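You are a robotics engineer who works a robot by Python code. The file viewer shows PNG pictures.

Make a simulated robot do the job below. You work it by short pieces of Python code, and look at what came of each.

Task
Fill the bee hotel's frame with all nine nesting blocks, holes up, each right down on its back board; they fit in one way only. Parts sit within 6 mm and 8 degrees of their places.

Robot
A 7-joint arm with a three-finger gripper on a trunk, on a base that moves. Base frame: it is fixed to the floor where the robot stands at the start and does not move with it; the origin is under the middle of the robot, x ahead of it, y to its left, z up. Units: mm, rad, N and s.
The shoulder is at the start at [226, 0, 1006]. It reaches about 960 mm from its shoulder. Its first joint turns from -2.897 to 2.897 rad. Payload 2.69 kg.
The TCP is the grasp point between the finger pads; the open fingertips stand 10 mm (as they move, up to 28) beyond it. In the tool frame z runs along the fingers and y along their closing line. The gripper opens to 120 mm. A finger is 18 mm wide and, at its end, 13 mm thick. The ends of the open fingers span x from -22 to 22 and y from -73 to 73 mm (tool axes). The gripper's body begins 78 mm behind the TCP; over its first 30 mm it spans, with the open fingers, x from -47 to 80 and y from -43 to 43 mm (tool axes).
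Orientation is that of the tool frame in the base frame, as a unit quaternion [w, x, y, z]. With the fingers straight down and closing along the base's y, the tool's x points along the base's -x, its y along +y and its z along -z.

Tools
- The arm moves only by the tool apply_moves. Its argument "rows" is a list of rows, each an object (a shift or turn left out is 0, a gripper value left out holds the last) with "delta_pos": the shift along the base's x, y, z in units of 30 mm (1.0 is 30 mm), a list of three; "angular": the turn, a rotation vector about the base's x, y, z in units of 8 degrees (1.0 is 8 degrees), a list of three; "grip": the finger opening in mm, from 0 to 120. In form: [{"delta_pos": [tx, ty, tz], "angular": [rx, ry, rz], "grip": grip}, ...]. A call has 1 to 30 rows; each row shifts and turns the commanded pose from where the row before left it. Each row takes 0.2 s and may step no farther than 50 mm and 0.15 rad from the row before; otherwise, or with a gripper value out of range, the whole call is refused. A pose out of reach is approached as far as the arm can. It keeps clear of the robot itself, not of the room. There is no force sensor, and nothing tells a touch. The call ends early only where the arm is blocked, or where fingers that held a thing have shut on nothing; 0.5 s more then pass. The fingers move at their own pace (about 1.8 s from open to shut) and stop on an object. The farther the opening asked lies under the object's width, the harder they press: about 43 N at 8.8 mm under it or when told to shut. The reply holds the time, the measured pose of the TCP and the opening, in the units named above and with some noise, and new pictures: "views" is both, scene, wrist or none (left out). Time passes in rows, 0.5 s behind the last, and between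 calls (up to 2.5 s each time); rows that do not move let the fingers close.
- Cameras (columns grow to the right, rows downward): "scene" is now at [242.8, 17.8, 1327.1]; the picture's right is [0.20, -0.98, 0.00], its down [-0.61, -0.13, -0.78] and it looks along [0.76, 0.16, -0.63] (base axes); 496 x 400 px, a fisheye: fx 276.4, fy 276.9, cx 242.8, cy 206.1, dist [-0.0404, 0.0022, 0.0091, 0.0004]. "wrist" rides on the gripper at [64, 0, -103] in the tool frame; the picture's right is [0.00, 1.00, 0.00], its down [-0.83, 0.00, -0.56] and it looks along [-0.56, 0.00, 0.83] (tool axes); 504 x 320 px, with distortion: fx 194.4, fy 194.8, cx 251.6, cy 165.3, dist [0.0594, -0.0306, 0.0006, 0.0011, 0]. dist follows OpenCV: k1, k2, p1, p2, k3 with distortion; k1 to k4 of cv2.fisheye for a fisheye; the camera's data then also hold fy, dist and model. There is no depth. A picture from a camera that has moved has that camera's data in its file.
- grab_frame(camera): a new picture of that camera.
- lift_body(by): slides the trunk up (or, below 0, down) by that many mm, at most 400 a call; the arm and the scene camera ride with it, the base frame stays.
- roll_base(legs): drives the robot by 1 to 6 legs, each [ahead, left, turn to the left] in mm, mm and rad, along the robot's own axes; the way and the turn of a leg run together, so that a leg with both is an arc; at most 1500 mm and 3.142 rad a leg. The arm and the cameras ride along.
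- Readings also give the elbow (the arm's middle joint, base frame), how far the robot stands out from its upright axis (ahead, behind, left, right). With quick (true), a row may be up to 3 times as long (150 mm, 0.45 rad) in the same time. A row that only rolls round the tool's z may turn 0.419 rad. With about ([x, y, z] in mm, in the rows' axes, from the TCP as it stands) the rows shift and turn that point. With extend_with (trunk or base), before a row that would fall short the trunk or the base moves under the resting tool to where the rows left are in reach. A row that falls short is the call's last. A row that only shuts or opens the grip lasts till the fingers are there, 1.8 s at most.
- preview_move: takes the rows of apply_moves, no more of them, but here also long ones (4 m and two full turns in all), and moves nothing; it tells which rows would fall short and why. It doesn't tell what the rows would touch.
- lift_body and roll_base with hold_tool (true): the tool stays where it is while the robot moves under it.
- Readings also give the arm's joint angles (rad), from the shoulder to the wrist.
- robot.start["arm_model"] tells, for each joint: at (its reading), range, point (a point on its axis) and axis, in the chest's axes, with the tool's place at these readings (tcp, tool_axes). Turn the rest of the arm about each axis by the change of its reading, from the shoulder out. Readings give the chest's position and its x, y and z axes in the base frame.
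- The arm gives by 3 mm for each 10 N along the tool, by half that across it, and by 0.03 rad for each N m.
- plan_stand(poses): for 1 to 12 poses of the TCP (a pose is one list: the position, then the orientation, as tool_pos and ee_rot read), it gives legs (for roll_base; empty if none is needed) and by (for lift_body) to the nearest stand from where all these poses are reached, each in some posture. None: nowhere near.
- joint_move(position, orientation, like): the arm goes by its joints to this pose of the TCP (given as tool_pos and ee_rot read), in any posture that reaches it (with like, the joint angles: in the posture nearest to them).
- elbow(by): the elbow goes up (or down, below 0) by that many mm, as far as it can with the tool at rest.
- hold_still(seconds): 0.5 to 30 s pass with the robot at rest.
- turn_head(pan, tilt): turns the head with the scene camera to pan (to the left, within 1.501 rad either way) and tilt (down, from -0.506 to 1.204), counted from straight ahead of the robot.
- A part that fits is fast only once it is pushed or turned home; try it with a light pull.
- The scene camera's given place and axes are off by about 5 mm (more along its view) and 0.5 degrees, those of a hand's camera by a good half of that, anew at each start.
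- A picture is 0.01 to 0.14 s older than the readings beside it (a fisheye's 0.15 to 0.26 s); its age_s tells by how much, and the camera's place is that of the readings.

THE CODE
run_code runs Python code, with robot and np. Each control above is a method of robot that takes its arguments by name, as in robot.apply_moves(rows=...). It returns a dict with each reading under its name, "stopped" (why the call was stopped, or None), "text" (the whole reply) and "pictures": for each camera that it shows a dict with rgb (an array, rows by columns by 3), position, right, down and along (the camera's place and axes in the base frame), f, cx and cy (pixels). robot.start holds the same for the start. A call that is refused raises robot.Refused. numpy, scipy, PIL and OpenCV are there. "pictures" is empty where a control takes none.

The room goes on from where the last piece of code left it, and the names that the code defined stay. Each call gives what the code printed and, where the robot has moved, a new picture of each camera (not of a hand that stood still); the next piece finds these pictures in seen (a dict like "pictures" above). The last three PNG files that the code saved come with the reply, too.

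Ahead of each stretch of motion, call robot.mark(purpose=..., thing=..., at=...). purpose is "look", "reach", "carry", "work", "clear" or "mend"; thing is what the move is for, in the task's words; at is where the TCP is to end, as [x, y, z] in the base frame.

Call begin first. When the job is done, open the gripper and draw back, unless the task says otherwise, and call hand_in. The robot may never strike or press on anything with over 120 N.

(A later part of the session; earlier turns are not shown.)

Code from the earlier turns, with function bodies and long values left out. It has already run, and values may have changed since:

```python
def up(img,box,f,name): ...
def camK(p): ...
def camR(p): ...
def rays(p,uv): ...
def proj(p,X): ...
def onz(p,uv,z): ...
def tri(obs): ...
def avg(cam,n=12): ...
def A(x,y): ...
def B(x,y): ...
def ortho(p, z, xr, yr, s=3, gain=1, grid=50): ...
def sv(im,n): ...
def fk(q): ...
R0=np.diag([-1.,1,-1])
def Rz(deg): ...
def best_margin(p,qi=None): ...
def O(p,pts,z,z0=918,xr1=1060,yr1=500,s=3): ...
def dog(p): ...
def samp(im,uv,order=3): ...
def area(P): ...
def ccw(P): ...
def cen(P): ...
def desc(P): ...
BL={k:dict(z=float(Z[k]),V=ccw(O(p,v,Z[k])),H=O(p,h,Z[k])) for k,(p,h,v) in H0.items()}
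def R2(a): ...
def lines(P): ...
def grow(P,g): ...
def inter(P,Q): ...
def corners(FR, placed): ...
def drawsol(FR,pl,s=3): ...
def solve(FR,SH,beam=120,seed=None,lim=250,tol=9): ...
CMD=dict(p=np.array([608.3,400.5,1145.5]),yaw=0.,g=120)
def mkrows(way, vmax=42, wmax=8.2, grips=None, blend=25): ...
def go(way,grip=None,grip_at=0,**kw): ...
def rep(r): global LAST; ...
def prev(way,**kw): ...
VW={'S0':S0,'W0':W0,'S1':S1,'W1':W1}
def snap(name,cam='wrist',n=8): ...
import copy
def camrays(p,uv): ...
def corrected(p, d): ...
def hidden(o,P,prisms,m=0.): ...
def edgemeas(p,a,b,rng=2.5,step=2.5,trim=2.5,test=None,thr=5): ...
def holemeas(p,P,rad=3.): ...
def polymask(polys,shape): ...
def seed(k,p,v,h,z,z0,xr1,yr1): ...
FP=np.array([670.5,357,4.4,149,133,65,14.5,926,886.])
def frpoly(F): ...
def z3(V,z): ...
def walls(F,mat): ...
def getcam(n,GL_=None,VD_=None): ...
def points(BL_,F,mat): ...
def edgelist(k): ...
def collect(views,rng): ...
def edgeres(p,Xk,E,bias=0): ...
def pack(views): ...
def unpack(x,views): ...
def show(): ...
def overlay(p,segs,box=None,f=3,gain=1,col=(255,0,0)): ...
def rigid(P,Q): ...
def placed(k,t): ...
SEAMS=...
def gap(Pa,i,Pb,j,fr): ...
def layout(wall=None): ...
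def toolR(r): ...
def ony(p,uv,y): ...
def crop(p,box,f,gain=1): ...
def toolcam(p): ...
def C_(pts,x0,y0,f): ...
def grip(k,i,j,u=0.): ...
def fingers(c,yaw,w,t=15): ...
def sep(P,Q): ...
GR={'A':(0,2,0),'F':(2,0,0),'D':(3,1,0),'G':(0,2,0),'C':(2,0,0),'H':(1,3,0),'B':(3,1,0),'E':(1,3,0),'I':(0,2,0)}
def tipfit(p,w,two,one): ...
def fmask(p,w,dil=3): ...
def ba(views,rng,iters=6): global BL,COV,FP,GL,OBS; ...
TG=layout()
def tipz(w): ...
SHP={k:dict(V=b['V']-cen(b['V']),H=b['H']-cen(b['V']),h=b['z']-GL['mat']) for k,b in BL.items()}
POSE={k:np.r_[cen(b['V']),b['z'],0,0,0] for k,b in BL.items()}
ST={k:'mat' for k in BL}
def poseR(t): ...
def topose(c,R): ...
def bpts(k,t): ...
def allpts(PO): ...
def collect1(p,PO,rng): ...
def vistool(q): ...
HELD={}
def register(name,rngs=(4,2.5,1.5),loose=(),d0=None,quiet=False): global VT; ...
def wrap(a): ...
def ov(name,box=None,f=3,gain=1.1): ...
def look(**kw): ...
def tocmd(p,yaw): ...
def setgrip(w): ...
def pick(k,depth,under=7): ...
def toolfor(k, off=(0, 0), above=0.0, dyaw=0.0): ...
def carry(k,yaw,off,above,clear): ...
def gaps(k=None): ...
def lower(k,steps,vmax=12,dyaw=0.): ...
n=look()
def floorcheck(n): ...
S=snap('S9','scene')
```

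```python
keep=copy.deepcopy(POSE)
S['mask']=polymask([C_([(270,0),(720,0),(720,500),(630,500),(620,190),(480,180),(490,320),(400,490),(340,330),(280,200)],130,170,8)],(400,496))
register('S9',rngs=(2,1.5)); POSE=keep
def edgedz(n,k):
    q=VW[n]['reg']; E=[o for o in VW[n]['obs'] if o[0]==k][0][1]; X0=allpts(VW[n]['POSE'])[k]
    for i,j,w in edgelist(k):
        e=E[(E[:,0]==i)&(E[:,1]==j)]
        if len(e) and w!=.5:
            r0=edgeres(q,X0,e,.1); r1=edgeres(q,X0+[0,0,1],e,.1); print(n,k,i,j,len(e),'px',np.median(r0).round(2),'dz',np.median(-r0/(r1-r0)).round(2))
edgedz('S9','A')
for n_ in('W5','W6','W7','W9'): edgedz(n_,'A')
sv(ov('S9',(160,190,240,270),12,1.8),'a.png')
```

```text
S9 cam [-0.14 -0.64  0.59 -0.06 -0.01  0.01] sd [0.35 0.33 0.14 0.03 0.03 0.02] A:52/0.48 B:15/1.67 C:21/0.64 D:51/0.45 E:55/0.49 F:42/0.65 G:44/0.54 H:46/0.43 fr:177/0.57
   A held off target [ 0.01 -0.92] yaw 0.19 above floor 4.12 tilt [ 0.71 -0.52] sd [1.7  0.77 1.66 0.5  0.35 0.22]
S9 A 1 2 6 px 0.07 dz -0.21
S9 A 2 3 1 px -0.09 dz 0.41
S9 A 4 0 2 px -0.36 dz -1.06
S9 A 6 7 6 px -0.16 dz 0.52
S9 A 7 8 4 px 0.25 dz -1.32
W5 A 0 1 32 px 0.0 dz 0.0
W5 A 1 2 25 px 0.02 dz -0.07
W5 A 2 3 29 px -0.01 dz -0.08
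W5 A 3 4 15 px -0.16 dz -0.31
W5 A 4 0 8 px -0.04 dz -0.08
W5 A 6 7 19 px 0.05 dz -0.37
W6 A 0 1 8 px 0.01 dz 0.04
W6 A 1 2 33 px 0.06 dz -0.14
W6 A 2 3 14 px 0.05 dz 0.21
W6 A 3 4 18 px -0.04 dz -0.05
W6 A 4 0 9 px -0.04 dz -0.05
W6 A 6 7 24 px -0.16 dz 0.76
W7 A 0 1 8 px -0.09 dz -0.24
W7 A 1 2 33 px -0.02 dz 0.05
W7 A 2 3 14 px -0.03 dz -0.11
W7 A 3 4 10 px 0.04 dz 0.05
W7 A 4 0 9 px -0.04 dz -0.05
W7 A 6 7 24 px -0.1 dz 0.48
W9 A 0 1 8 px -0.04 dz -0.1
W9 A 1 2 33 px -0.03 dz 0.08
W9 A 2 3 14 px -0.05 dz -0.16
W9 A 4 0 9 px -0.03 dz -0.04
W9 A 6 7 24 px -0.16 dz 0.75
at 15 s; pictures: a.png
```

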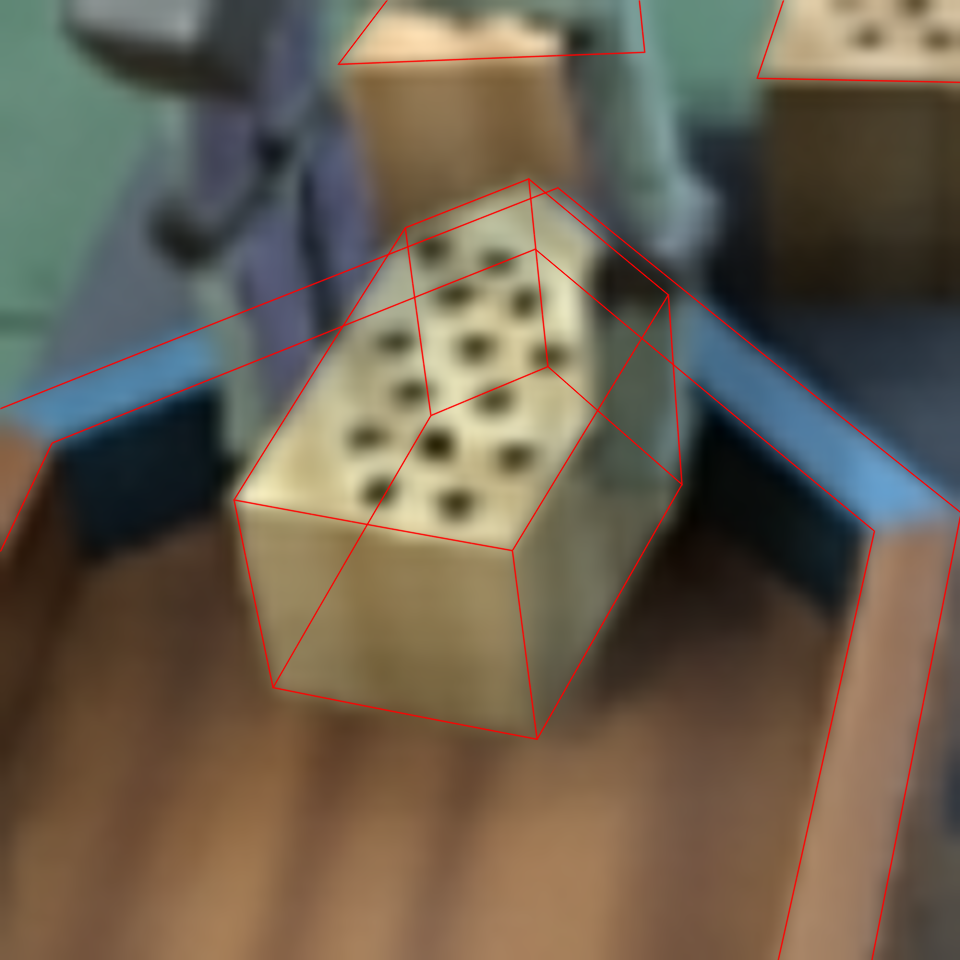

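```python
lower('A',[((.5,0),-.3)]); n=look(); gaps('A'); print(LAST['text'])
```

```text
t 15.6 cmd [818.8 365.5 943.5] -4.4 err [-0.3 -0.1  6.3] [-0.11  0.   -0.05] w 52.2 q [0.536, 1.929, -1.379, 1.81, -1.176, 1.663, -1.74] elb [704.2, 28.4, 1139.0] [-583.0, 30.0]
W10 cam [ 0.05 -0.07 -0.69 -0.05  0.04  0.04] sd [0.05 0.06 0.03 0.01 0.01 0.01] A:126/0.43 D:47/0.33 E:147/0.55 F:58/0.19 G:23/0.53 H:86/0.27 I:59/0.44 fr:358/0.42
  tcp [817.5 364.  948.9] vis-cmd [-1.26 -1.54  5.33] tilt [-0.01  0.06] dyaw 0.09
  in hand [-0.35 -0.04 14.33] change [ 0.01 -0.01 -0.02] [ 0.01 -0.01 -0.  ]
   A held off target [ 0.47 -0.72] yaw 0.03 above floor 2.53 tilt [-0.04  0.09] sd [0.05 0.03 0.08 0.2  0.08 0.04]
  gaps A3-fr2:[0.4 0.4] A4-fr3:[1.5 1.6]
clock: 15.6
tool_pos: [818.5, 365.4, 949.8]
ee_rot: [0.0, 0.039, 0.999, -0.001]
gripper_width: 52.2
joint angles: [0.536, 1.929, -1.379, 1.81, -1.176, 1.663, -1.74]
elbow: [704.2, 28.4, 1139.0]
joints allow a turn about the tool's z of: [4.712, -1.222]
trunk travel left (down, up): [-583.0, 30.0]
robot x, y, heading: [170.1, 166.0, -0.004]
stands out: [697.0, 306.0, 306.0, 306.0]
chest position: [294.4, 168.7, 1005.7]
chest axes: [[1.0, -0.0014, 0.0009], [0.0014, 1.0, 0.0004], [-0.0009, -0.0004, 1.0]]
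head pan, tilt: [0.202, 0.677]
at 16 s; pictures: scene, wrist
```

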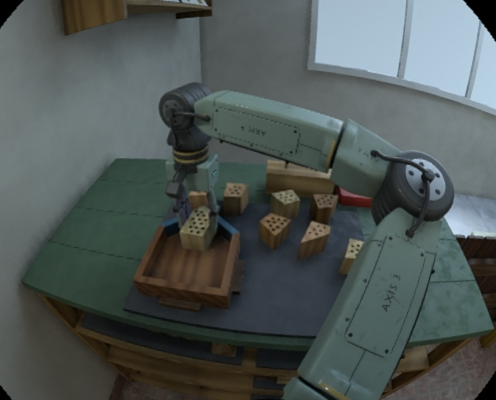

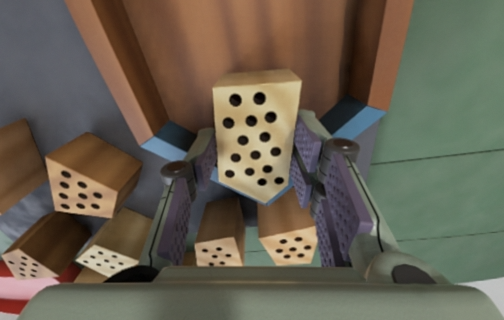

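```python
BEV=2.55
def release(k,w,dz=0.):
    robot.mark(purpose='clear',thing='nesting block '+k,at=(CMD['p']+[0,0,35]).round(1).tolist())
    rows=([{'delta_pos':[0,0,dz/30],'grip':float(w)}] if dz else [])+[{'grip':float(w)}]
    r=robot.apply_moves(rows=rows); CMD['p'][2]+=dz; CMD['g']=w; rep(r); ST[k]='in'
def approach(k,yaw,extra=18,ztr=992):
    g=grip(k,*GR[k]); y=yaw+wrap(g['yaw']-yaw); z=POSE[k][2]+46
    way=[([*CMD['p'][:2],ztr],CMD['yaw']),([*g['c'],max(z+1,ztr-8)],y),([*g['c'],z],y)]
    rows,Q=mkrows(way,blend=14); tx=robot.preview_move(rows=rows[:30])['text']; print(len(rows),tx)
    if 'every row' not in tx: return False
    robot.mark(purpose='reach',thing='nesting block '+k,at=[*g['c'].round(1).tolist(),round(z-30,1)])
    go(way,grip=g['w']+extra,grip_at=3,blend=14); return True
src=None
release('A',66,3.)
ST['A']='mat'; n=look(loose=('A',)); ST['A']='in'
```

```text
t 16.3 cmd [818.8 365.5 946.5] -4.4 err [ 0.1 -0.2  1.7] [-0.11  0.   -0.05] w 66.4 q [0.536, 1.927, -1.381, 1.81, -1.178, 1.662, -1.74] elb [700.3, 28.7, 1136.3] [-583.0, 30.0]
W11 cam [-0.79 -0.19 -0.36 -0.02  0.15  0.06] sd [0.05 0.06 0.03 0.01 0.01 0.01] A:172/0.45 D:43/0.27 E:125/0.71 F:55/0.21 G:10/0.34 H:91/0.31 I:74/0.41 fr:354/0.38
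  tcp [818.2 364.6 947.5] vis-cmd [-0.59 -0.91  0.93] tilt [0.01 0.03] dyaw 0.15
   A mat off target [ 0.43 -0.66] yaw 0.09 above floor 2.53 tilt [0.27 0.06] sd [0.05 0.02 0.06 0.18 0.07 0.04]
at 16 s; pictures: scene, wrist
```

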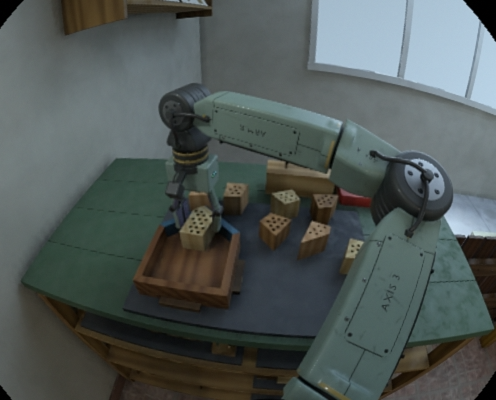

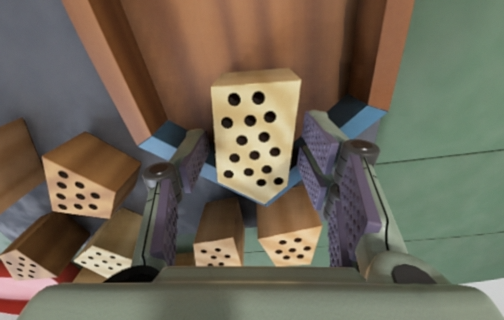

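```python
FP[8]+=BEV
def allpts(PO):
    X={k:bpts(k,t) for k,t in PO.items()}; I=frpoly(FP); X['fr']=np.r_[z3(I,FP[7]),z3(I,FP[8]-BEV),z3(grow(I,FP[6]),FP[7])]; return X
if approach('F',-82): n=look(loose=('F',)); sv(ov(n),'a.png')
```

```text
12 every row is in reach
t 19.1 cmd [949.2  96.3 976.5] -81.6 err [-0.1  0.8  1.5] [ 0.32  0.02 -0.17] w 69.0 q [0.888, 1.986, -1.503, 1.403, -1.166, 1.696, -1.161] elb [629.9, -63.7, 1152.1] [-583.0, 30.0]
W12 cam [ 0.82  1.83  0.07  0.06 -0.04  0.09] sd [0.1  0.08 0.09 0.03 0.03 0.02] B:69/0.55 C:124/0.53 D:224/0.42 F:132/0.28 G:58/0.68
  tcp [949.   95.3 976.7] vis-cmd [-0.18 -1.06  0.18] tilt [ 0.4  -0.06] dyaw -0.16
   A in off target [ 0.43 -0.66] yaw 0.09 above floor 0.0 tilt [0. 0.] sd [0.5  0.5  0.1  0.05 0.05 0.7 ]
   F mat off target [ 151.23 -219.57] yaw -74.96 above floor -14.5 tilt [0.11 0.43] sd [0.04 0.06 0.16 0.16 0.26 0.07]
at 19 s; pictures: scene, wrist, a.png
```

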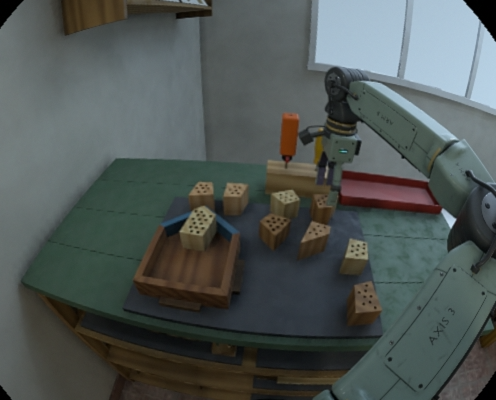

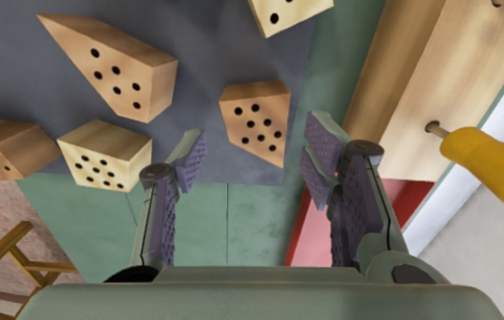

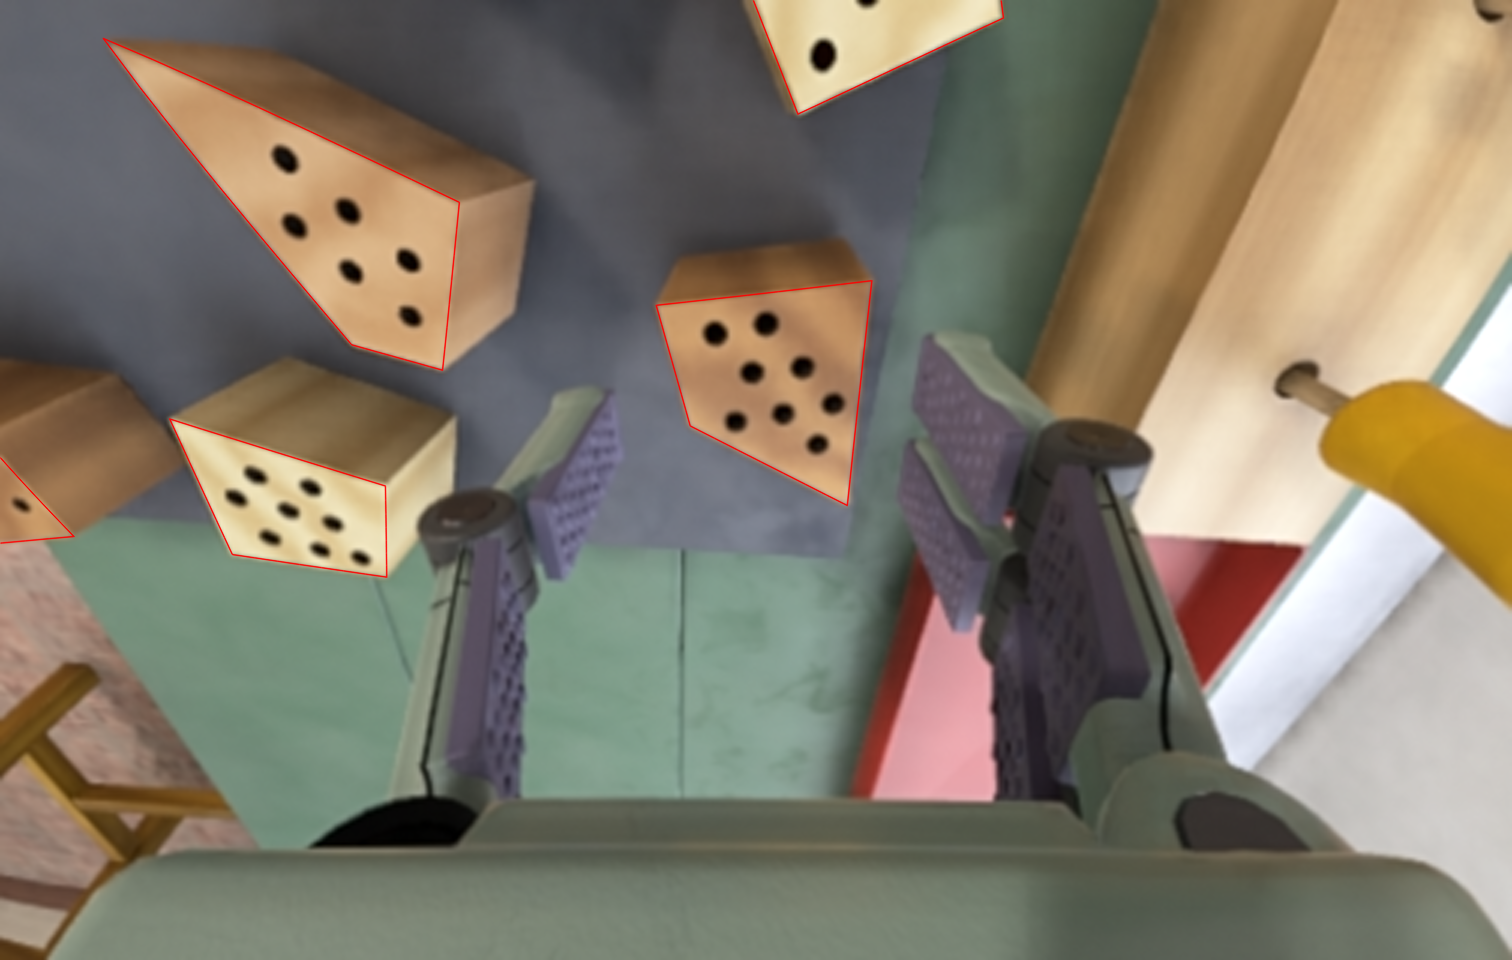

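```python
def go(way,grip=None,grip_at=0,tilt=None,tilt_rows=None,**kw):
    rows,Q=mkrows(way,**kw)
    if tilt is not None:
        m=min(len(rows),tilt_rows or 99)
        for r_ in rows[:m]: r_['angular'][0]=float(tilt[0]/8/m); r_['angular'][1]=float(tilt[1]/8/m)
    if grip is not None:
        for r_ in rows[min(grip_at,len(rows)-1):]: r_['grip']=float(grip)
    for i in range(0,len(rows),30):
        r=robot.apply_moves(rows=rows[i:i+30])
        if r['stopped']: print('STOPPED',r['text']); break
    if grip is not None: CMD['g']=grip
    CMD['p']=Q[-1,:3].copy(); CMD['yaw']=Q[-1,3]; rep(r); return r
def pick(k,depth,under=7):
    POSE[k]=np.r_[cen(BL[k]['V']),BL[k]['z'],0,0,0]
    g=grip(k,*GR[k]); tp=np.r_[g['c'],POSE[k][2]-depth+tipz(g['w'])]
    robot.mark(purpose='reach',thing='nesting block '+k,at=tp.round(1).tolist())
    tl=topose(VT[0],VT[1]@R0.T)[3:5]
    go([tocmd(tp,g['yaw'])],vmax=20,tilt=-tl*.8 if np.linalg.norm(tl)>.2 else None); setgrip(g['w']-under)
    R=Rz(g['yaw'])@R0; HELD.update(c=R.T@(POSE[k][:3]-tp),R=R.T@poseR(POSE[k])); ST[k]='held'
    n=look(); print('width',g['w'].round(1),'depth',(tipz(LAST['gripper_width'])-HELD['c'][2]).round(1)); return n
n=pick('F',8.3); sv(ov(n,(150,40,360,240),5),'a.png')
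```

```text
t 20.1 cmd [949.4  97.4 948.6] -81.4 err [-1.2 -0.8 -0.2] [-0.14 -0.34 -0.09] w 69.0 q [0.895, 1.955, -1.529, 1.45, -1.199, 1.653, -1.141] elb [631.0, -68.2, 1141.5] [-583.0, 30.0]
t 21.5 cmd [949.4  97.4 948.6] -81.4 err [-1.1 -0.9 -0.1] [-0.26  0.22 -0.16] w 51.3 q [0.89, 1.955, -1.532, 1.442, -1.197, 1.662, -1.145] elb [632.4, -69.0, 1144.0] [-583.0, 30.0]
W13 cam [-0.64  1.5   0.25  0.11 -0.15  0.04] sd [0.08 0.06 0.08 0.03 0.03 0.02] B:26/0.34 C:175/0.46 D:259/0.49 F:118/0.37 G:64/0.91
  tcp [949.6  95.9 948.6] vis-cmd [ 0.25 -1.5   0.02] tilt [-0.18  0.26] dyaw -0.19
   A in off target [ 0.43 -0.66] yaw 0.09 above floor 0.0 tilt [0. 0.] sd [0.5  0.5  0.1  0.05 0.05 0.7 ]
  in hand [ 0.58  2.2  17.79] change [ 0.58 -1.04 -0.43] [-0.52  0.41 -0.09]
   F held off target [ 150.53 -219.47] yaw -74.8 above floor -13.73 tilt [ 0.3 -0.2] sd [0.05 0.06 0.16 0.12 0.19 0.08]
width 50.8 depth 8.7
at 22 s; pictures: scene, wrist, a.png
```

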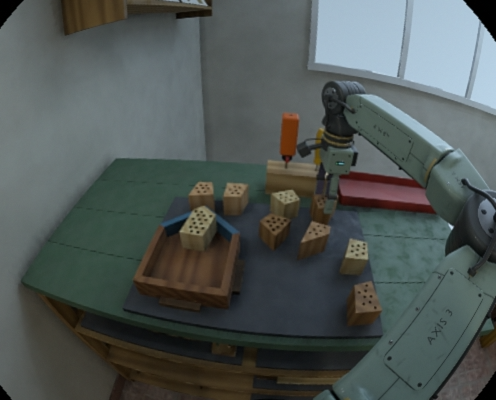

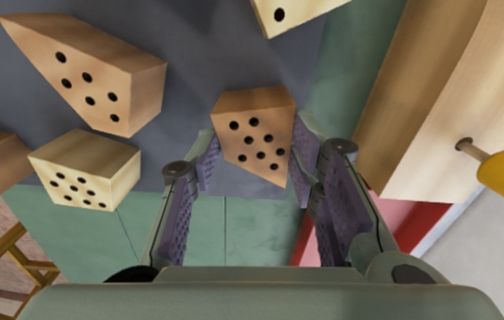

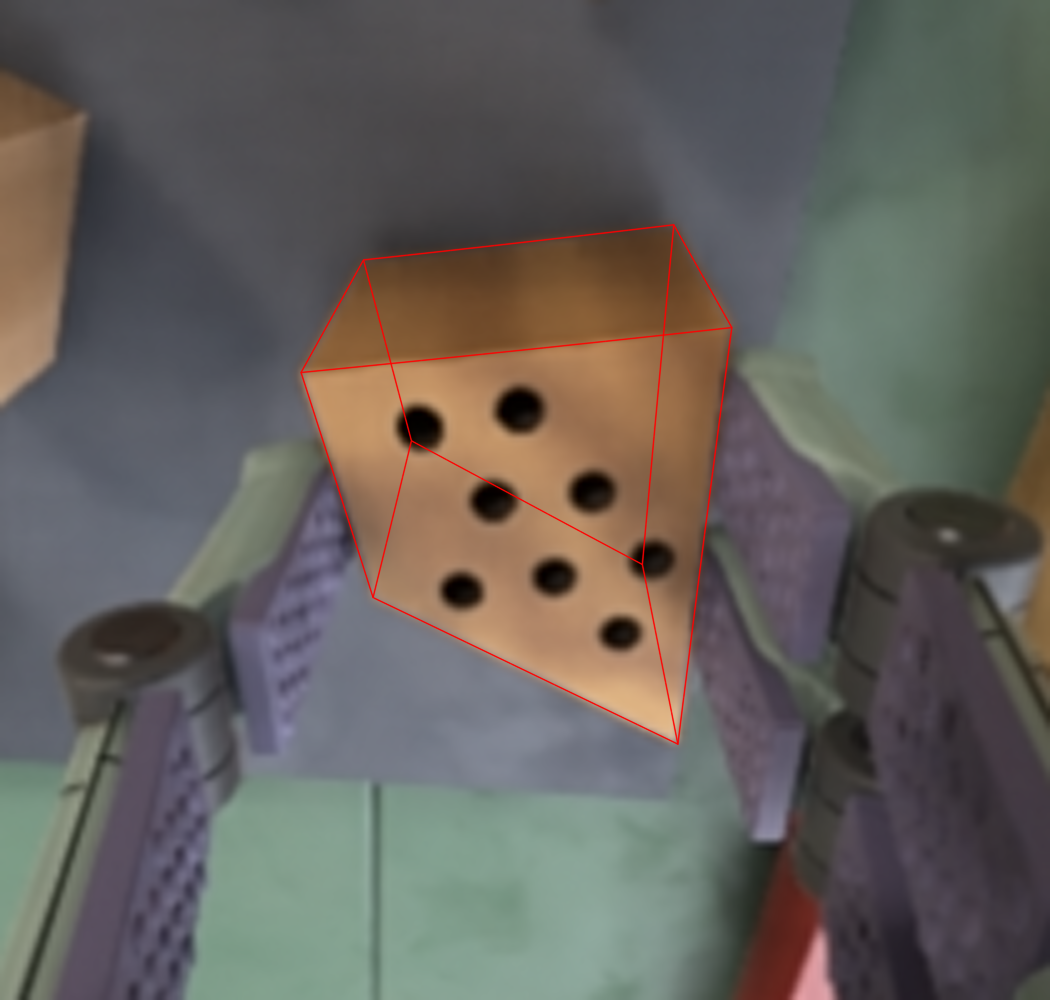

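```python
if carry('F',-7,(-4,-.2),55,950): n=look(); gaps('F'); sv(ov(n),'a.png')
```

```text
13 every row is in reach
t 24.5 cmd [ 797.4  315.1 1017.3] -6.6 err [ 0.3  0.5 -0.5] [-0.13 -0.34 -0.05] w 51.3 q [0.682, 2.004, -1.225, 1.834, -1.061, 1.759, -1.751] elb [666.5, -11.1, 1166.6] [-583.0, 30.0]
W14 cam [ 0.02 -0.06  0.16 -0.05  0.18  0.04] sd [0.06 0.11 0.05 0.02 0.01 0.01] A:51/0.27 C:82/0.53 D:102/0.30 E:31/0.45 F:100/0.33 G:15/0.23 H:47/0.44 fr:256/0.27
  tcp [ 796.9  316.  1016.5] vis-cmd [-0.49  0.88 -0.77] tilt [-0.07 -0.35] dyaw 0.09
   A in off target [ 0.31 -0.51] yaw 0.07 above floor 0.01 tilt [ 0.   -0.01] sd [0.07 0.11 0.1  0.05 0.05 0.18]
  in hand [ 0.57  2.22 17.71] change [-0.01  0.02 -0.08] [0.08 0.13 0.19]
   F held off target [-4.43  1.99] yaw 0.09 above floor 54.3 tilt [0.44 0.13] sd [0.1  0.04 0.15 0.2  0.15 0.08]
  gaps F0-fr1:[4.1 4.1] F1-fr2:[6.5 6.5] F2-A2:[-1.1 -1.1]
at 25 s; pictures: scene, wrist, a.png
```

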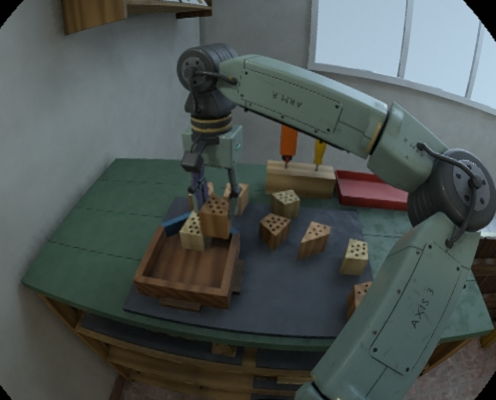

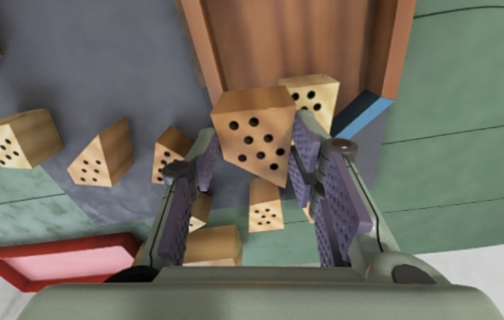

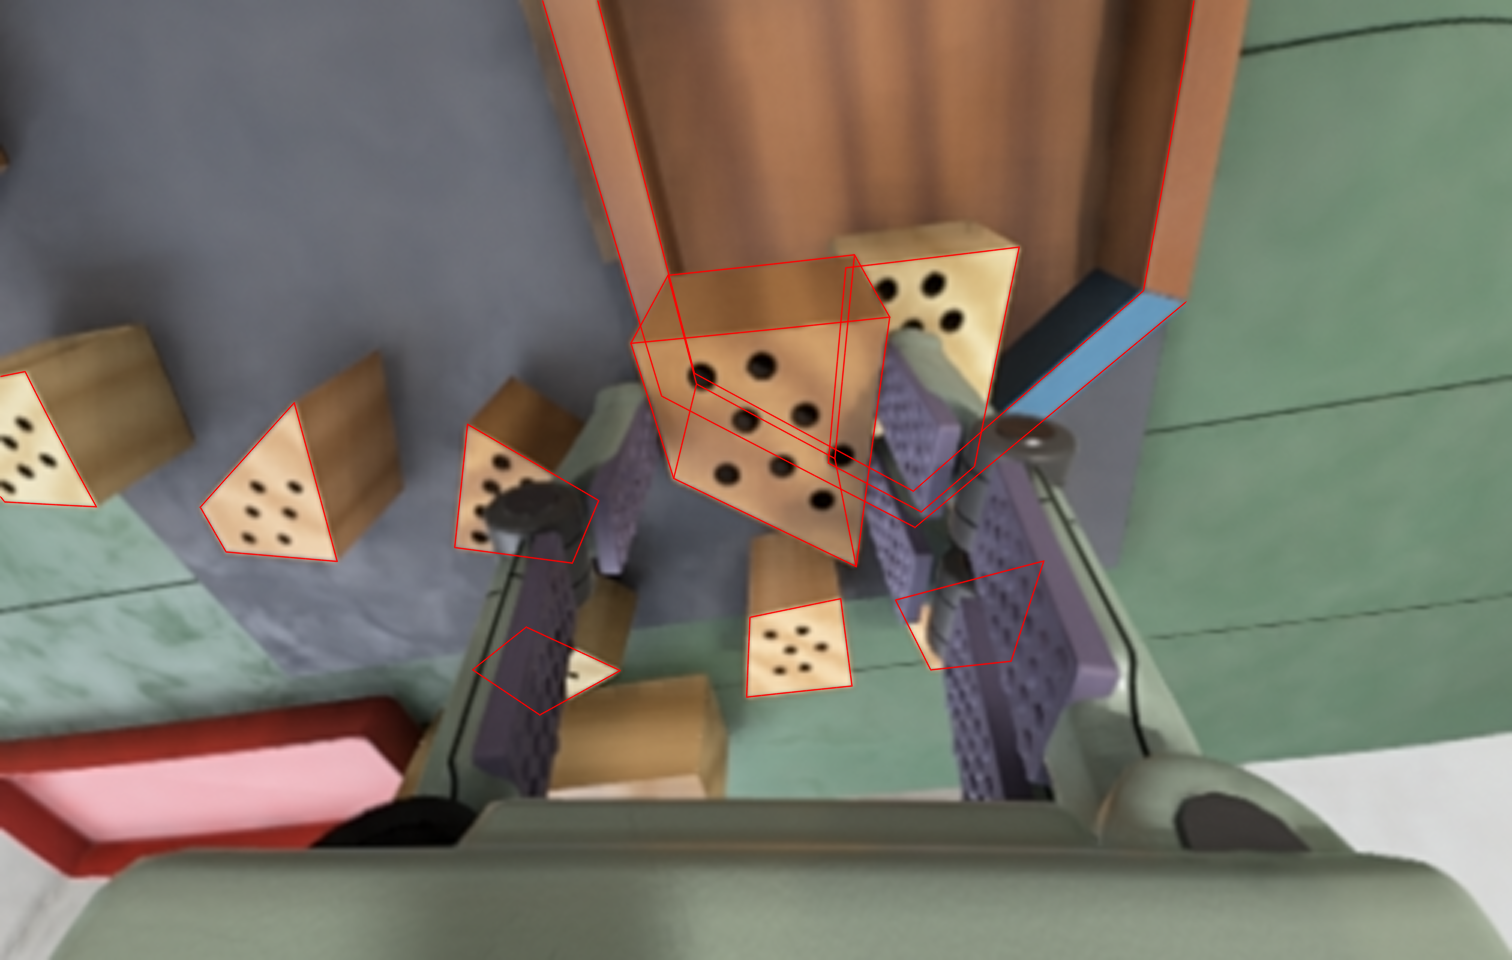

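```python
def lower(k,steps,vmax=12,dyaw=0.,level=0.):
    t,R=VT; P=POSE[k]; tl=-P[3:5]*level; bot=P[:3]-poseR(P)[:,2]*SHP[k]['h']
    sh=np.cross(np.radians([*tl,0]),bot-t); way=[]
    for o,a in steps:
        p,y=toolfor(k,o,a,dyaw); way.append(tocmd(p-sh,y))
    go(way,vmax=vmax,blend=3,tilt=tl if level else None,tilt_rows=1)
lower('F',[((-4,-1.2),51),((-4,-.5),35.5)],vmax=9,level=.6); n=look(); gaps('F')
```

```text
t 25.6 cmd [797.8 312.5 998.5] -6.7 err [-1.2  0.6  0.2] [-0.24 -0.22  0.04] w 51.3 q [0.698, 1.977, -1.246, 1.874, -1.086, 1.735, -1.742] elb [666.5, -15.6, 1157.4] [-583.0, 30.0]
W15 cam [-0.24 -0.81 -0.05 -0.06  0.07  0.12] sd [0.05 0.09 0.04 0.02 0.01 0.01] A:64/0.51 C:67/0.43 D:109/0.30 E:24/0.50 F:104/0.40 G:22/0.14 H:56/0.40 fr:271/0.38
  tcp [796.5 312.1 997.6] vis-cmd [-1.31 -0.43 -0.88] tilt [-0.07 -0.29] dyaw 0.08
   A in off target [ 0.3  -0.64] yaw -0.11 above floor 0.03 tilt [ 0.01 -0.02] sd [0.07 0.09 0.1  0.05 0.05 0.14]
  in hand [ 0.56  2.21 17.73] change [-0.01 -0.    0.03] [-0.03 -0.08 -0.03]
   F held off target [-4.8  -1.91] yaw 0.02 above floor 35.37 tilt [0.46 0.11] sd [0.08 0.04 0.13 0.18 0.12 0.08]
  gaps F0-fr1:[0.3 0.3] F1-fr2:[4.5 4.4] F2-A2:[2.6 2.8]
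at 26 s; pictures: scene, wrist
```

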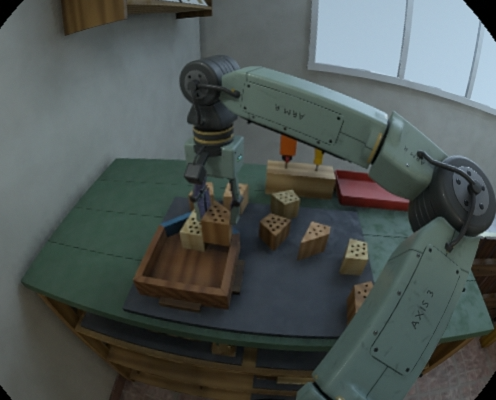

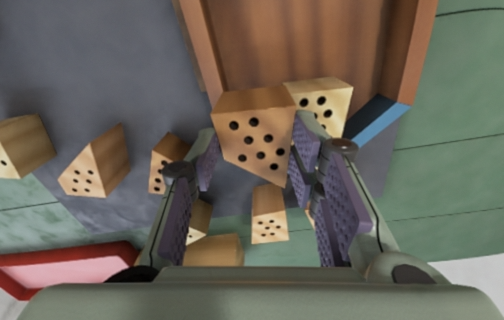

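```python
lower('F',[((-4,-.6),32),((-3.5,-.5),20),((.6,-.2),4),((.6,-.2),-.6)],vmax=10); n=look(); gaps('F')
```

```text
t 27.1 cmd [803.3 313.7 962.5] -6.7 err [-1.1 -0.2  1.3] [ 0.1  -0.24 -0.06] w 51.3 q [0.696, 1.932, -1.3, 1.911, -1.141, 1.686, -1.737] elb [673.5, -18.9, 1142.7] [-583.0, 30.0]
W16 cam [-0.06 -0.14 -1.6   0.04 -0.07 -0.04] sd [0.05 0.08 0.03 0.02 0.01 0.01] A:78/0.47 C:29/1.08 D:130/0.44 E:38/0.42 F:97/0.29 G:20/0.22 H:55/0.41 fr:307/0.42
  tcp [802.  313.1 963.2] vis-cmd [-1.3  -0.68  0.7 ] tilt [ 0.07 -0.18] dyaw 0.11
   A in off target [ 0.28 -0.65] yaw 0.04 above floor 0.0 tilt [ 0.01 -0.03] sd [0.06 0.08 0.1  0.05 0.05 0.11]
  in hand [ 0.61  2.26 17.65] change [ 0.05  0.04 -0.08] [-0.22 -0.07 -0.11]
   F held off target [ 0.64 -0.82] yaw 0.14 above floor 1.06 tilt [0.81 0.13] sd [0.09 0.04 0.18 0.28 0.16 0.11]
  gaps F0-fr1:[1.3 1.3] F1-fr2:[1. 1.] F2-A2:[0.5 0.7]
at 27 s; pictures: scene, wrist
```

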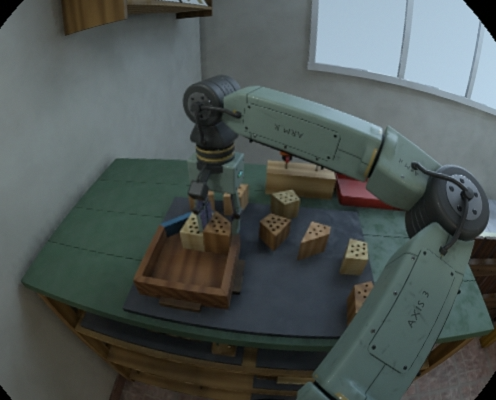

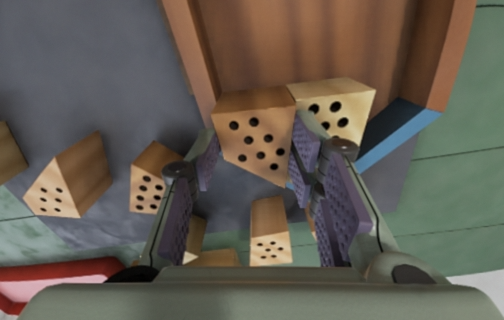

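```python
def check(k):
    ST[k]='mat'; n=look(loose=(k,),quiet=True); ST[k]='in'; P=POSE[k]
    print(k,'free: off',(P[:2]-TG[k][:2]).round(2),'yaw',round(wrap(P[5]-TG[k][2]),2),'above',round(P[2]-SHP[k]['h']-FP[8],2),'tilt',P[3:5].round(2)); gaps(k)
    return abs(P[2]-SHP[k]['h']-FP[8])<1.2
release('F',63); ok=check('F')
GR['D']=(3,1,-6)
if ok and approach('D',-17): n=look(); sv(ov(n),'a.png')
```

```text
t 27.6 cmd [803.3 313.7 962.5] -6.7 err [-0.2 -1.2 -0.8] [-0.24 -0.1  -0.06] w 63.3 q [0.695, 1.932, -1.304, 1.908, -1.143, 1.688, -1.738] elb [672.7, -20.4, 1141.9] [-583.0, 30.0]
F free: off [ 0.42 -0.74] yaw -0.07 above -0.25 tilt [-0.31 -0.03]
  gaps F0-fr1:[0.6 0.6] F1-fr2:[0.7 0.5] F2-A2:[2.2 2.5]
8 every row is in reach
t 29.7 cmd [847.6 112.8 974.5] -17.0 err [-0.1 -1.5  0.5] [-0.41 -0.4   0.33] w 63.3 q [1.087, 1.857, -1.251, 1.819, -1.216, 1.794, -2.033] elb [586.6, -118.7, 1120.6] [-583.0, 30.0]
W18 cam [ 0.83 -0.14  0.46 -0.08 -0.   -0.05] sd [0.05 0.11 0.04 0.04 0.01 0.01] B:10/1.29 C:141/0.41 D:144/0.48 E:120/0.36 H:112/0.39 fr:6/0.82
  tcp [847.5 111.2 974.7] vis-cmd [-0.09 -1.65  0.16] tilt [-0.38 -0.56] dyaw 0.31
   A in off target [0.7  0.26] yaw -0.31 above floor 0.0 tilt [0. 0.] sd [0.5  0.5  0.1  0.05 0.05 0.7 ]
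   F in off target [ 0.42 -0.74] yaw -0.07 above floor 0.0 tilt [0. 0.] sd [0.5  0.5  0.1  0.05 0.05 0.7 ]
at 30 s; pictures: scene, wrist, a.png
```

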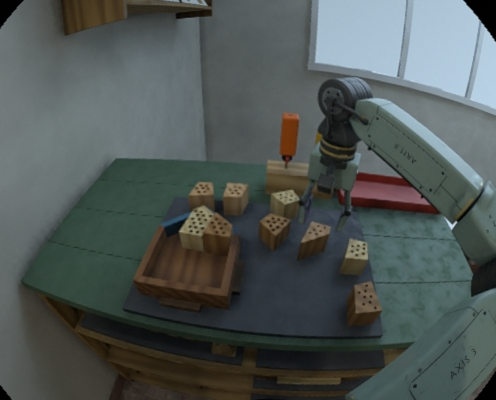

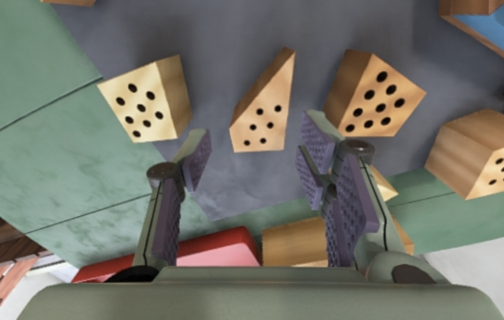

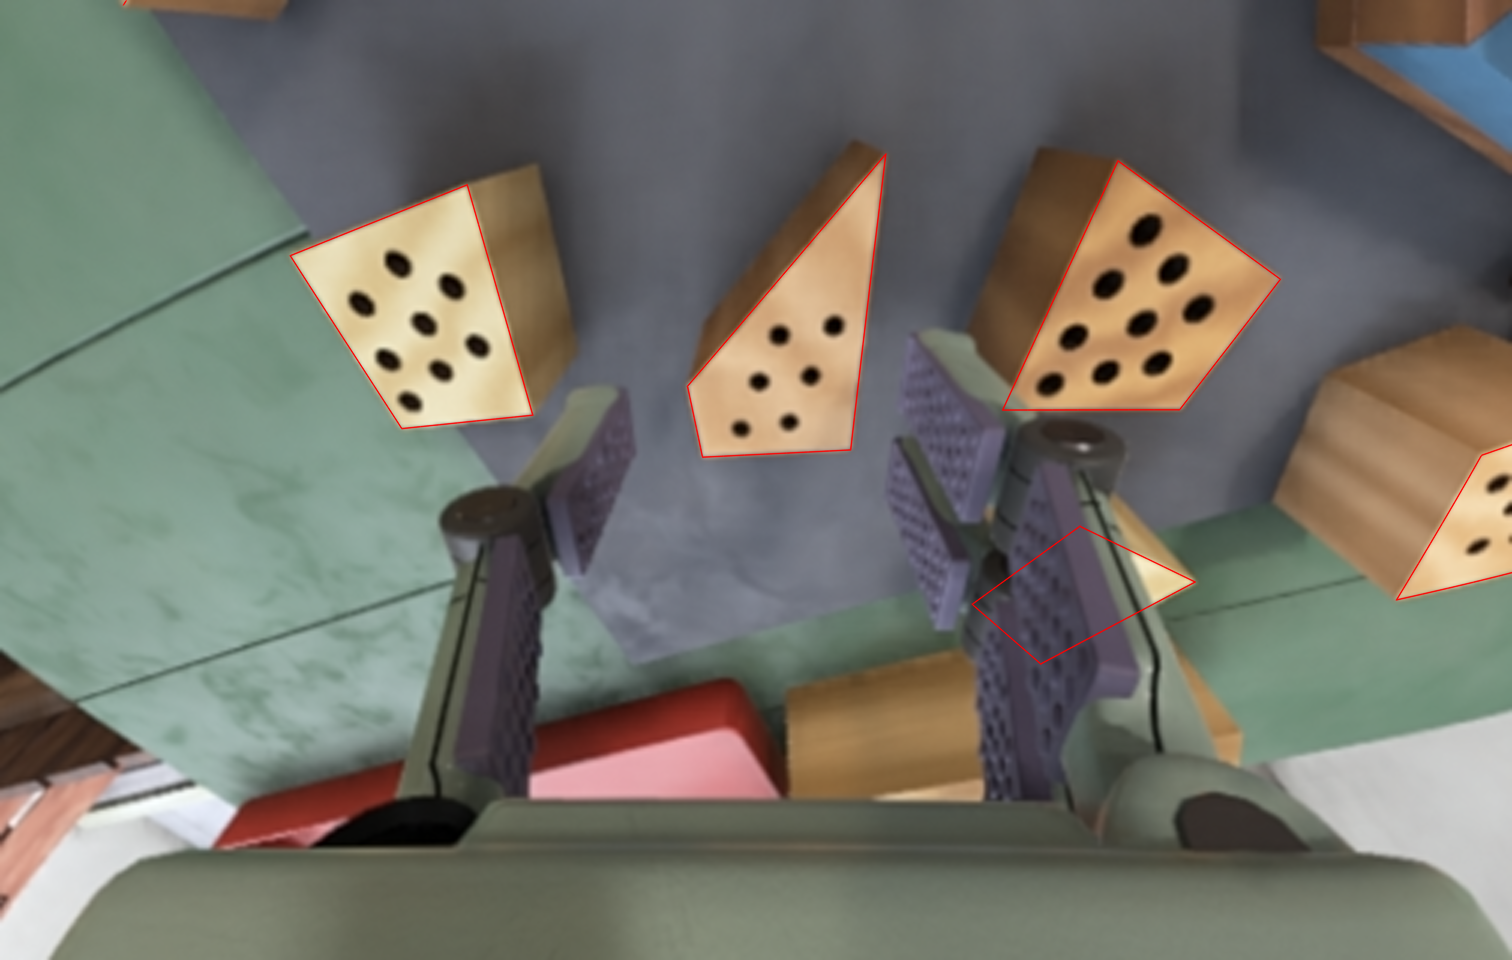

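```python
n=pick('D',7.2); sv(ov(n,(150,20,360,220),5),'a.png')
```

```text
t 30.8 cmd [847.6 114.5 948.1] -17.3 err [ 1.2 -1.1 -0.5] [-0.1   0.13  0.19] w 63.3 q [1.086, 1.822, -1.292, 1.848, -1.248, 1.763, -2.014] elb [585.1, -120.2, 1104.7] [-583.0, 30.0]
t 32.0 cmd [847.6 114.5 948.1] -17.3 err [ 1.7 -0.9  0.6] [0.02 0.11 0.19] w 46.2 q [1.089, 1.822, -1.29, 1.852, -1.246, 1.761, -2.012] elb [584.6, -121.1, 1105.3] [-583.0, 30.0]
W19 cam [-0.25  0.8   0.88 -0.28  0.06  0.06] sd [0.07 0.11 0.03 0.05 0.02 0.01] B:23/1.65 C:169/0.42 D:131/0.40 E:150/0.45 H:81/0.50
  tcp [847.6 113.3 948.1] vis-cmd [-0.06 -1.19  0.03] tilt [-0.08 -0.14] dyaw 0.16
   A in off target [0.7  0.26] yaw -0.31 above floor 0.0 tilt [0. 0.] sd [0.5  0.5  0.1  0.05 0.05 0.7 ]
  in hand [ 6.51  3.64 20.15] change [ 0.51 -0.86  0.43] [ 0.02  0.39 -0.29]
   D held off target [  39.71 -291.89] yaw 167.33 above floor -14.58 tilt [0.02 0.24] sd [0.06 0.05 0.15 0.22 0.18 0.08]
   F in off target [ 0.42 -0.74] yaw -0.07 above floor 0.0 tilt [0. 0.] sd [0.5  0.5  0.1  0.05 0.05 0.7 ]
width 46.1 depth 6.8
at 32 s; pictures: scene, wrist, a.png
```

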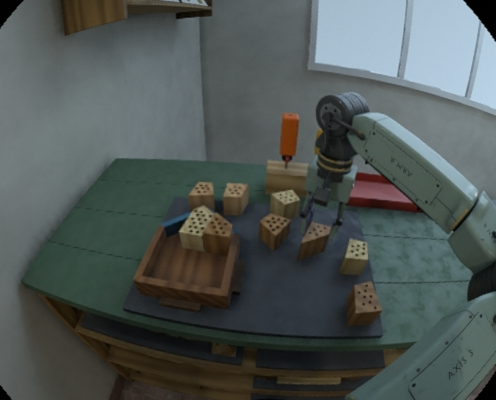

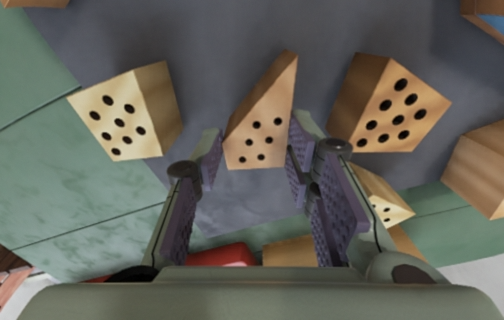

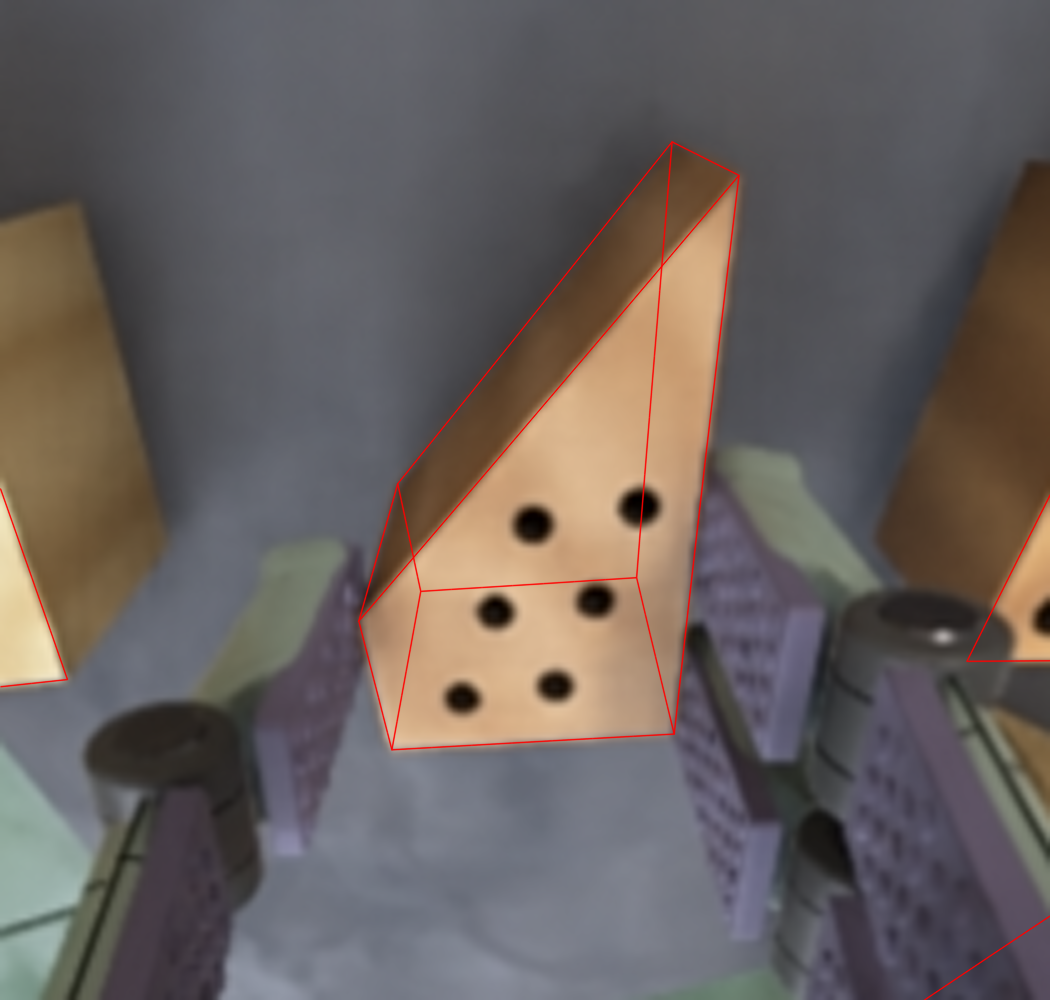

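```python
if carry('D',-184,(-2,.6),54,958): n=look(); gaps('D'); sv(ov(n),'a.png')
```

```text
24 every row is in reach
t 37.2 cmd [ 794.4  416.4 1016.6] -184.7 err [ 0.2 -0.9  0.2] [ 0.23 -0.01 -0.16] w 46.2 q [0.4, 2.009, -1.297, 1.696, -1.093, 1.759, 1.487] elb [705.9, 75.4, 1168.8] [-583.0, 30.0]
W20 cam [ 0.7   0.46  0.83 -0.07  0.13  0.13] sd [0.13 0.23 0.06 0.05 0.03 0.03] A:73/0.55 D:115/0.52 E:79/0.49 F:98/0.52 fr:240/0.67
  tcp [ 792.7  413.1 1015.7] vis-cmd [-1.74 -3.35 -0.9 ] tilt [0.05 0.06] dyaw -0.1
   A in off target [1.15 0.55] yaw -0.32 above floor -0.06 tilt [ 0.02 -0.01] sd [0.05 0.06 0.09 0.05 0.05 0.08]
  in hand [ 6.76  3.68 19.57] change [ 0.25  0.04 -0.57] [-0.32  0.49  0.07]
   D held off target [-3.66 -1.68] yaw -0.33 above floor 53.65 tilt [-0.32 -0.79] sd [0.11 0.06 0.18 0.18 0.16 0.07]
   F in off target [ 0.62 -0.42] yaw 0.27 above floor 0.05 tilt [-0.02 -0.  ] sd [0.06 0.06 0.08 0.05 0.05 0.07]
  gaps D0-fr3:[5.  4.5] D1-fr4:[3.2 2.9] D3-A0:[-1.7 -1.8]
at 37 s; pictures: scene, wrist, a.png
```

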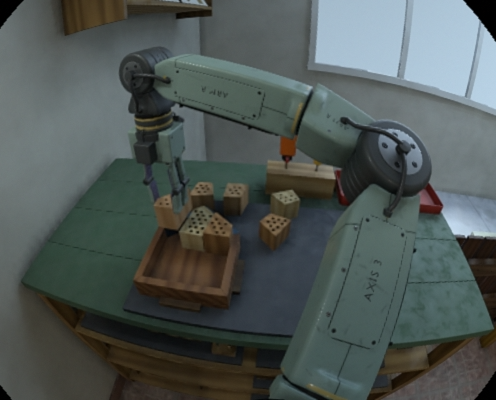

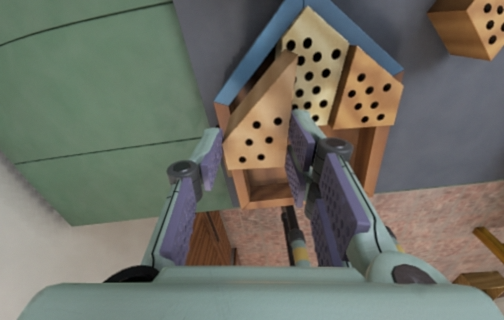

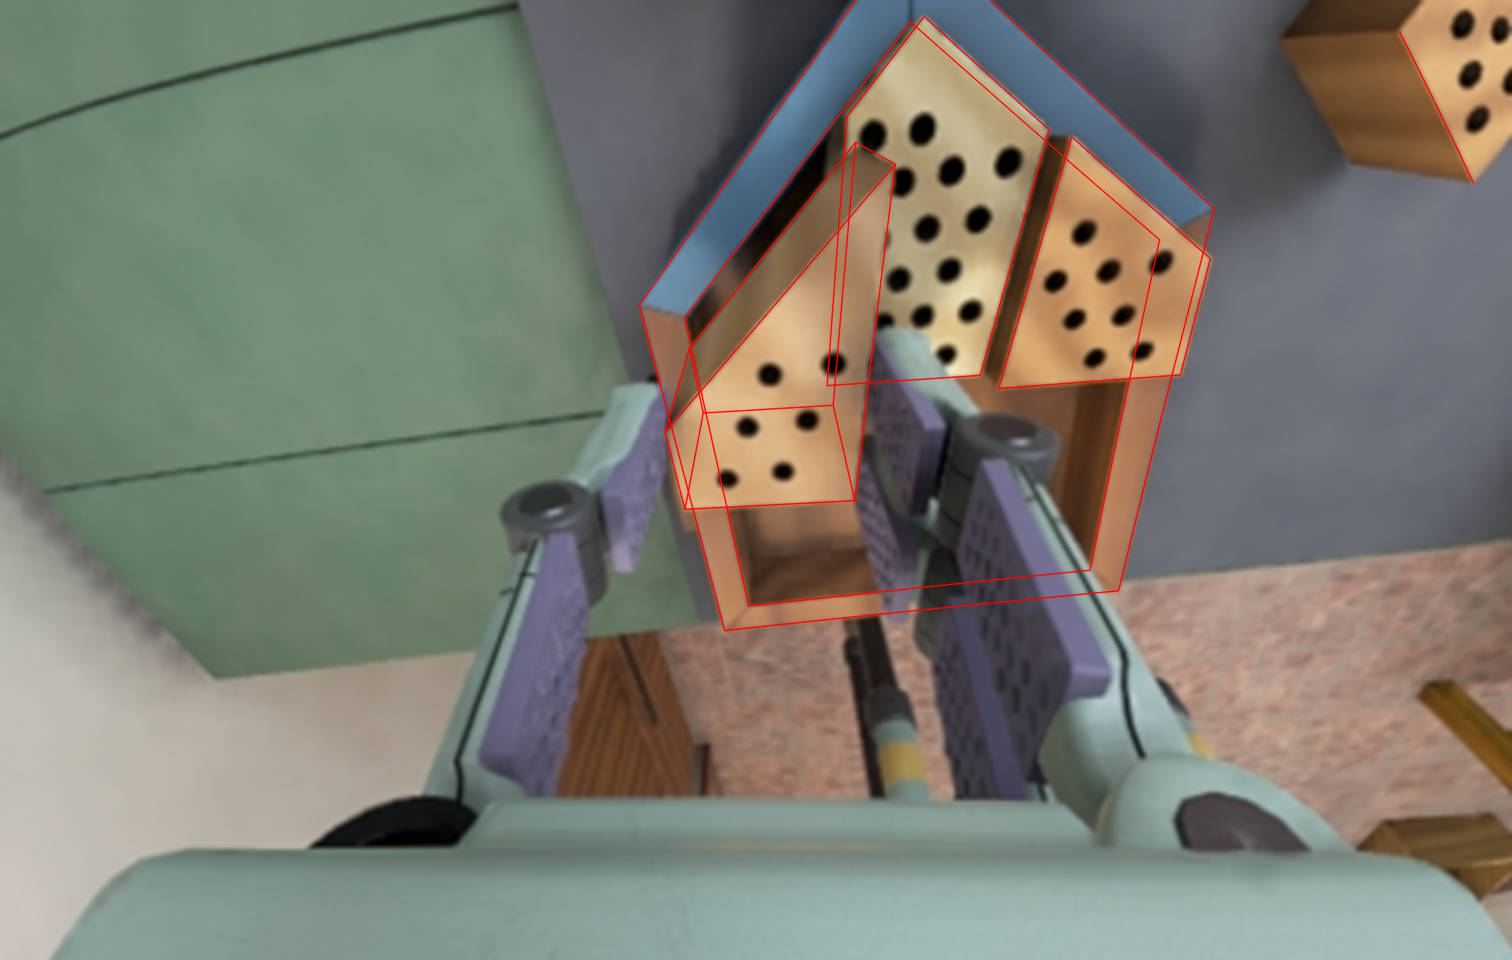

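```python
lower('D',[((-1,1.1),51),((-1,.5),35.5)],vmax=9,level=.6,dyaw=-.1); n=look(); gaps('D')
```

```text
t 38.5 cmd [796.9 418.6 998.5] -184.4 err [-0.7 -1.3 -0.7] [ 0.59  0.55 -0.27] w 46.2 q [0.4, 1.984, -1.321, 1.714, -1.108, 1.73, 1.489] elb [710.3, 73.3, 1158.9] [-583.0, 30.0]
W21 cam [ 0.89  0.8   0.86 -0.04  0.23  0.17] sd [0.12 0.2  0.06 0.04 0.03 0.03] A:89/0.55 D:89/0.67 E:61/0.21 F:100/0.47 fr:227/0.61
  tcp [794.7 415.5 997.3] vis-cmd [-2.25 -3.12 -1.28] tilt [0.25 0.54] dyaw -0.18
   A in off target [1.25 0.64] yaw -0.35 above floor -0.11 tilt [ 0.03 -0.01] sd [0.04 0.05 0.08 0.05 0.05 0.06]
  in hand [ 6.96  3.67 19.02] change [ 0.2  -0.01 -0.55] [ 0.17  0.59 -0.11]
   D held off target [-1.61  0.84] yaw -0.07 above floor 35.67 tilt [ 0.01 -0.92] sd [0.11 0.06 0.23 0.28 0.29 0.09]
   F in off target [ 0.75 -0.31] yaw 0.37 above floor 0.13 tilt [-0.04  0.  ] sd [0.06 0.07 0.08 0.05 0.05 0.06]
  gaps D0-fr3:[1.2 1.1] D1-fr4:[0.6 0.4] D3-A0:[1.1 1.3]
at 38 s; pictures: scene, wrist
```

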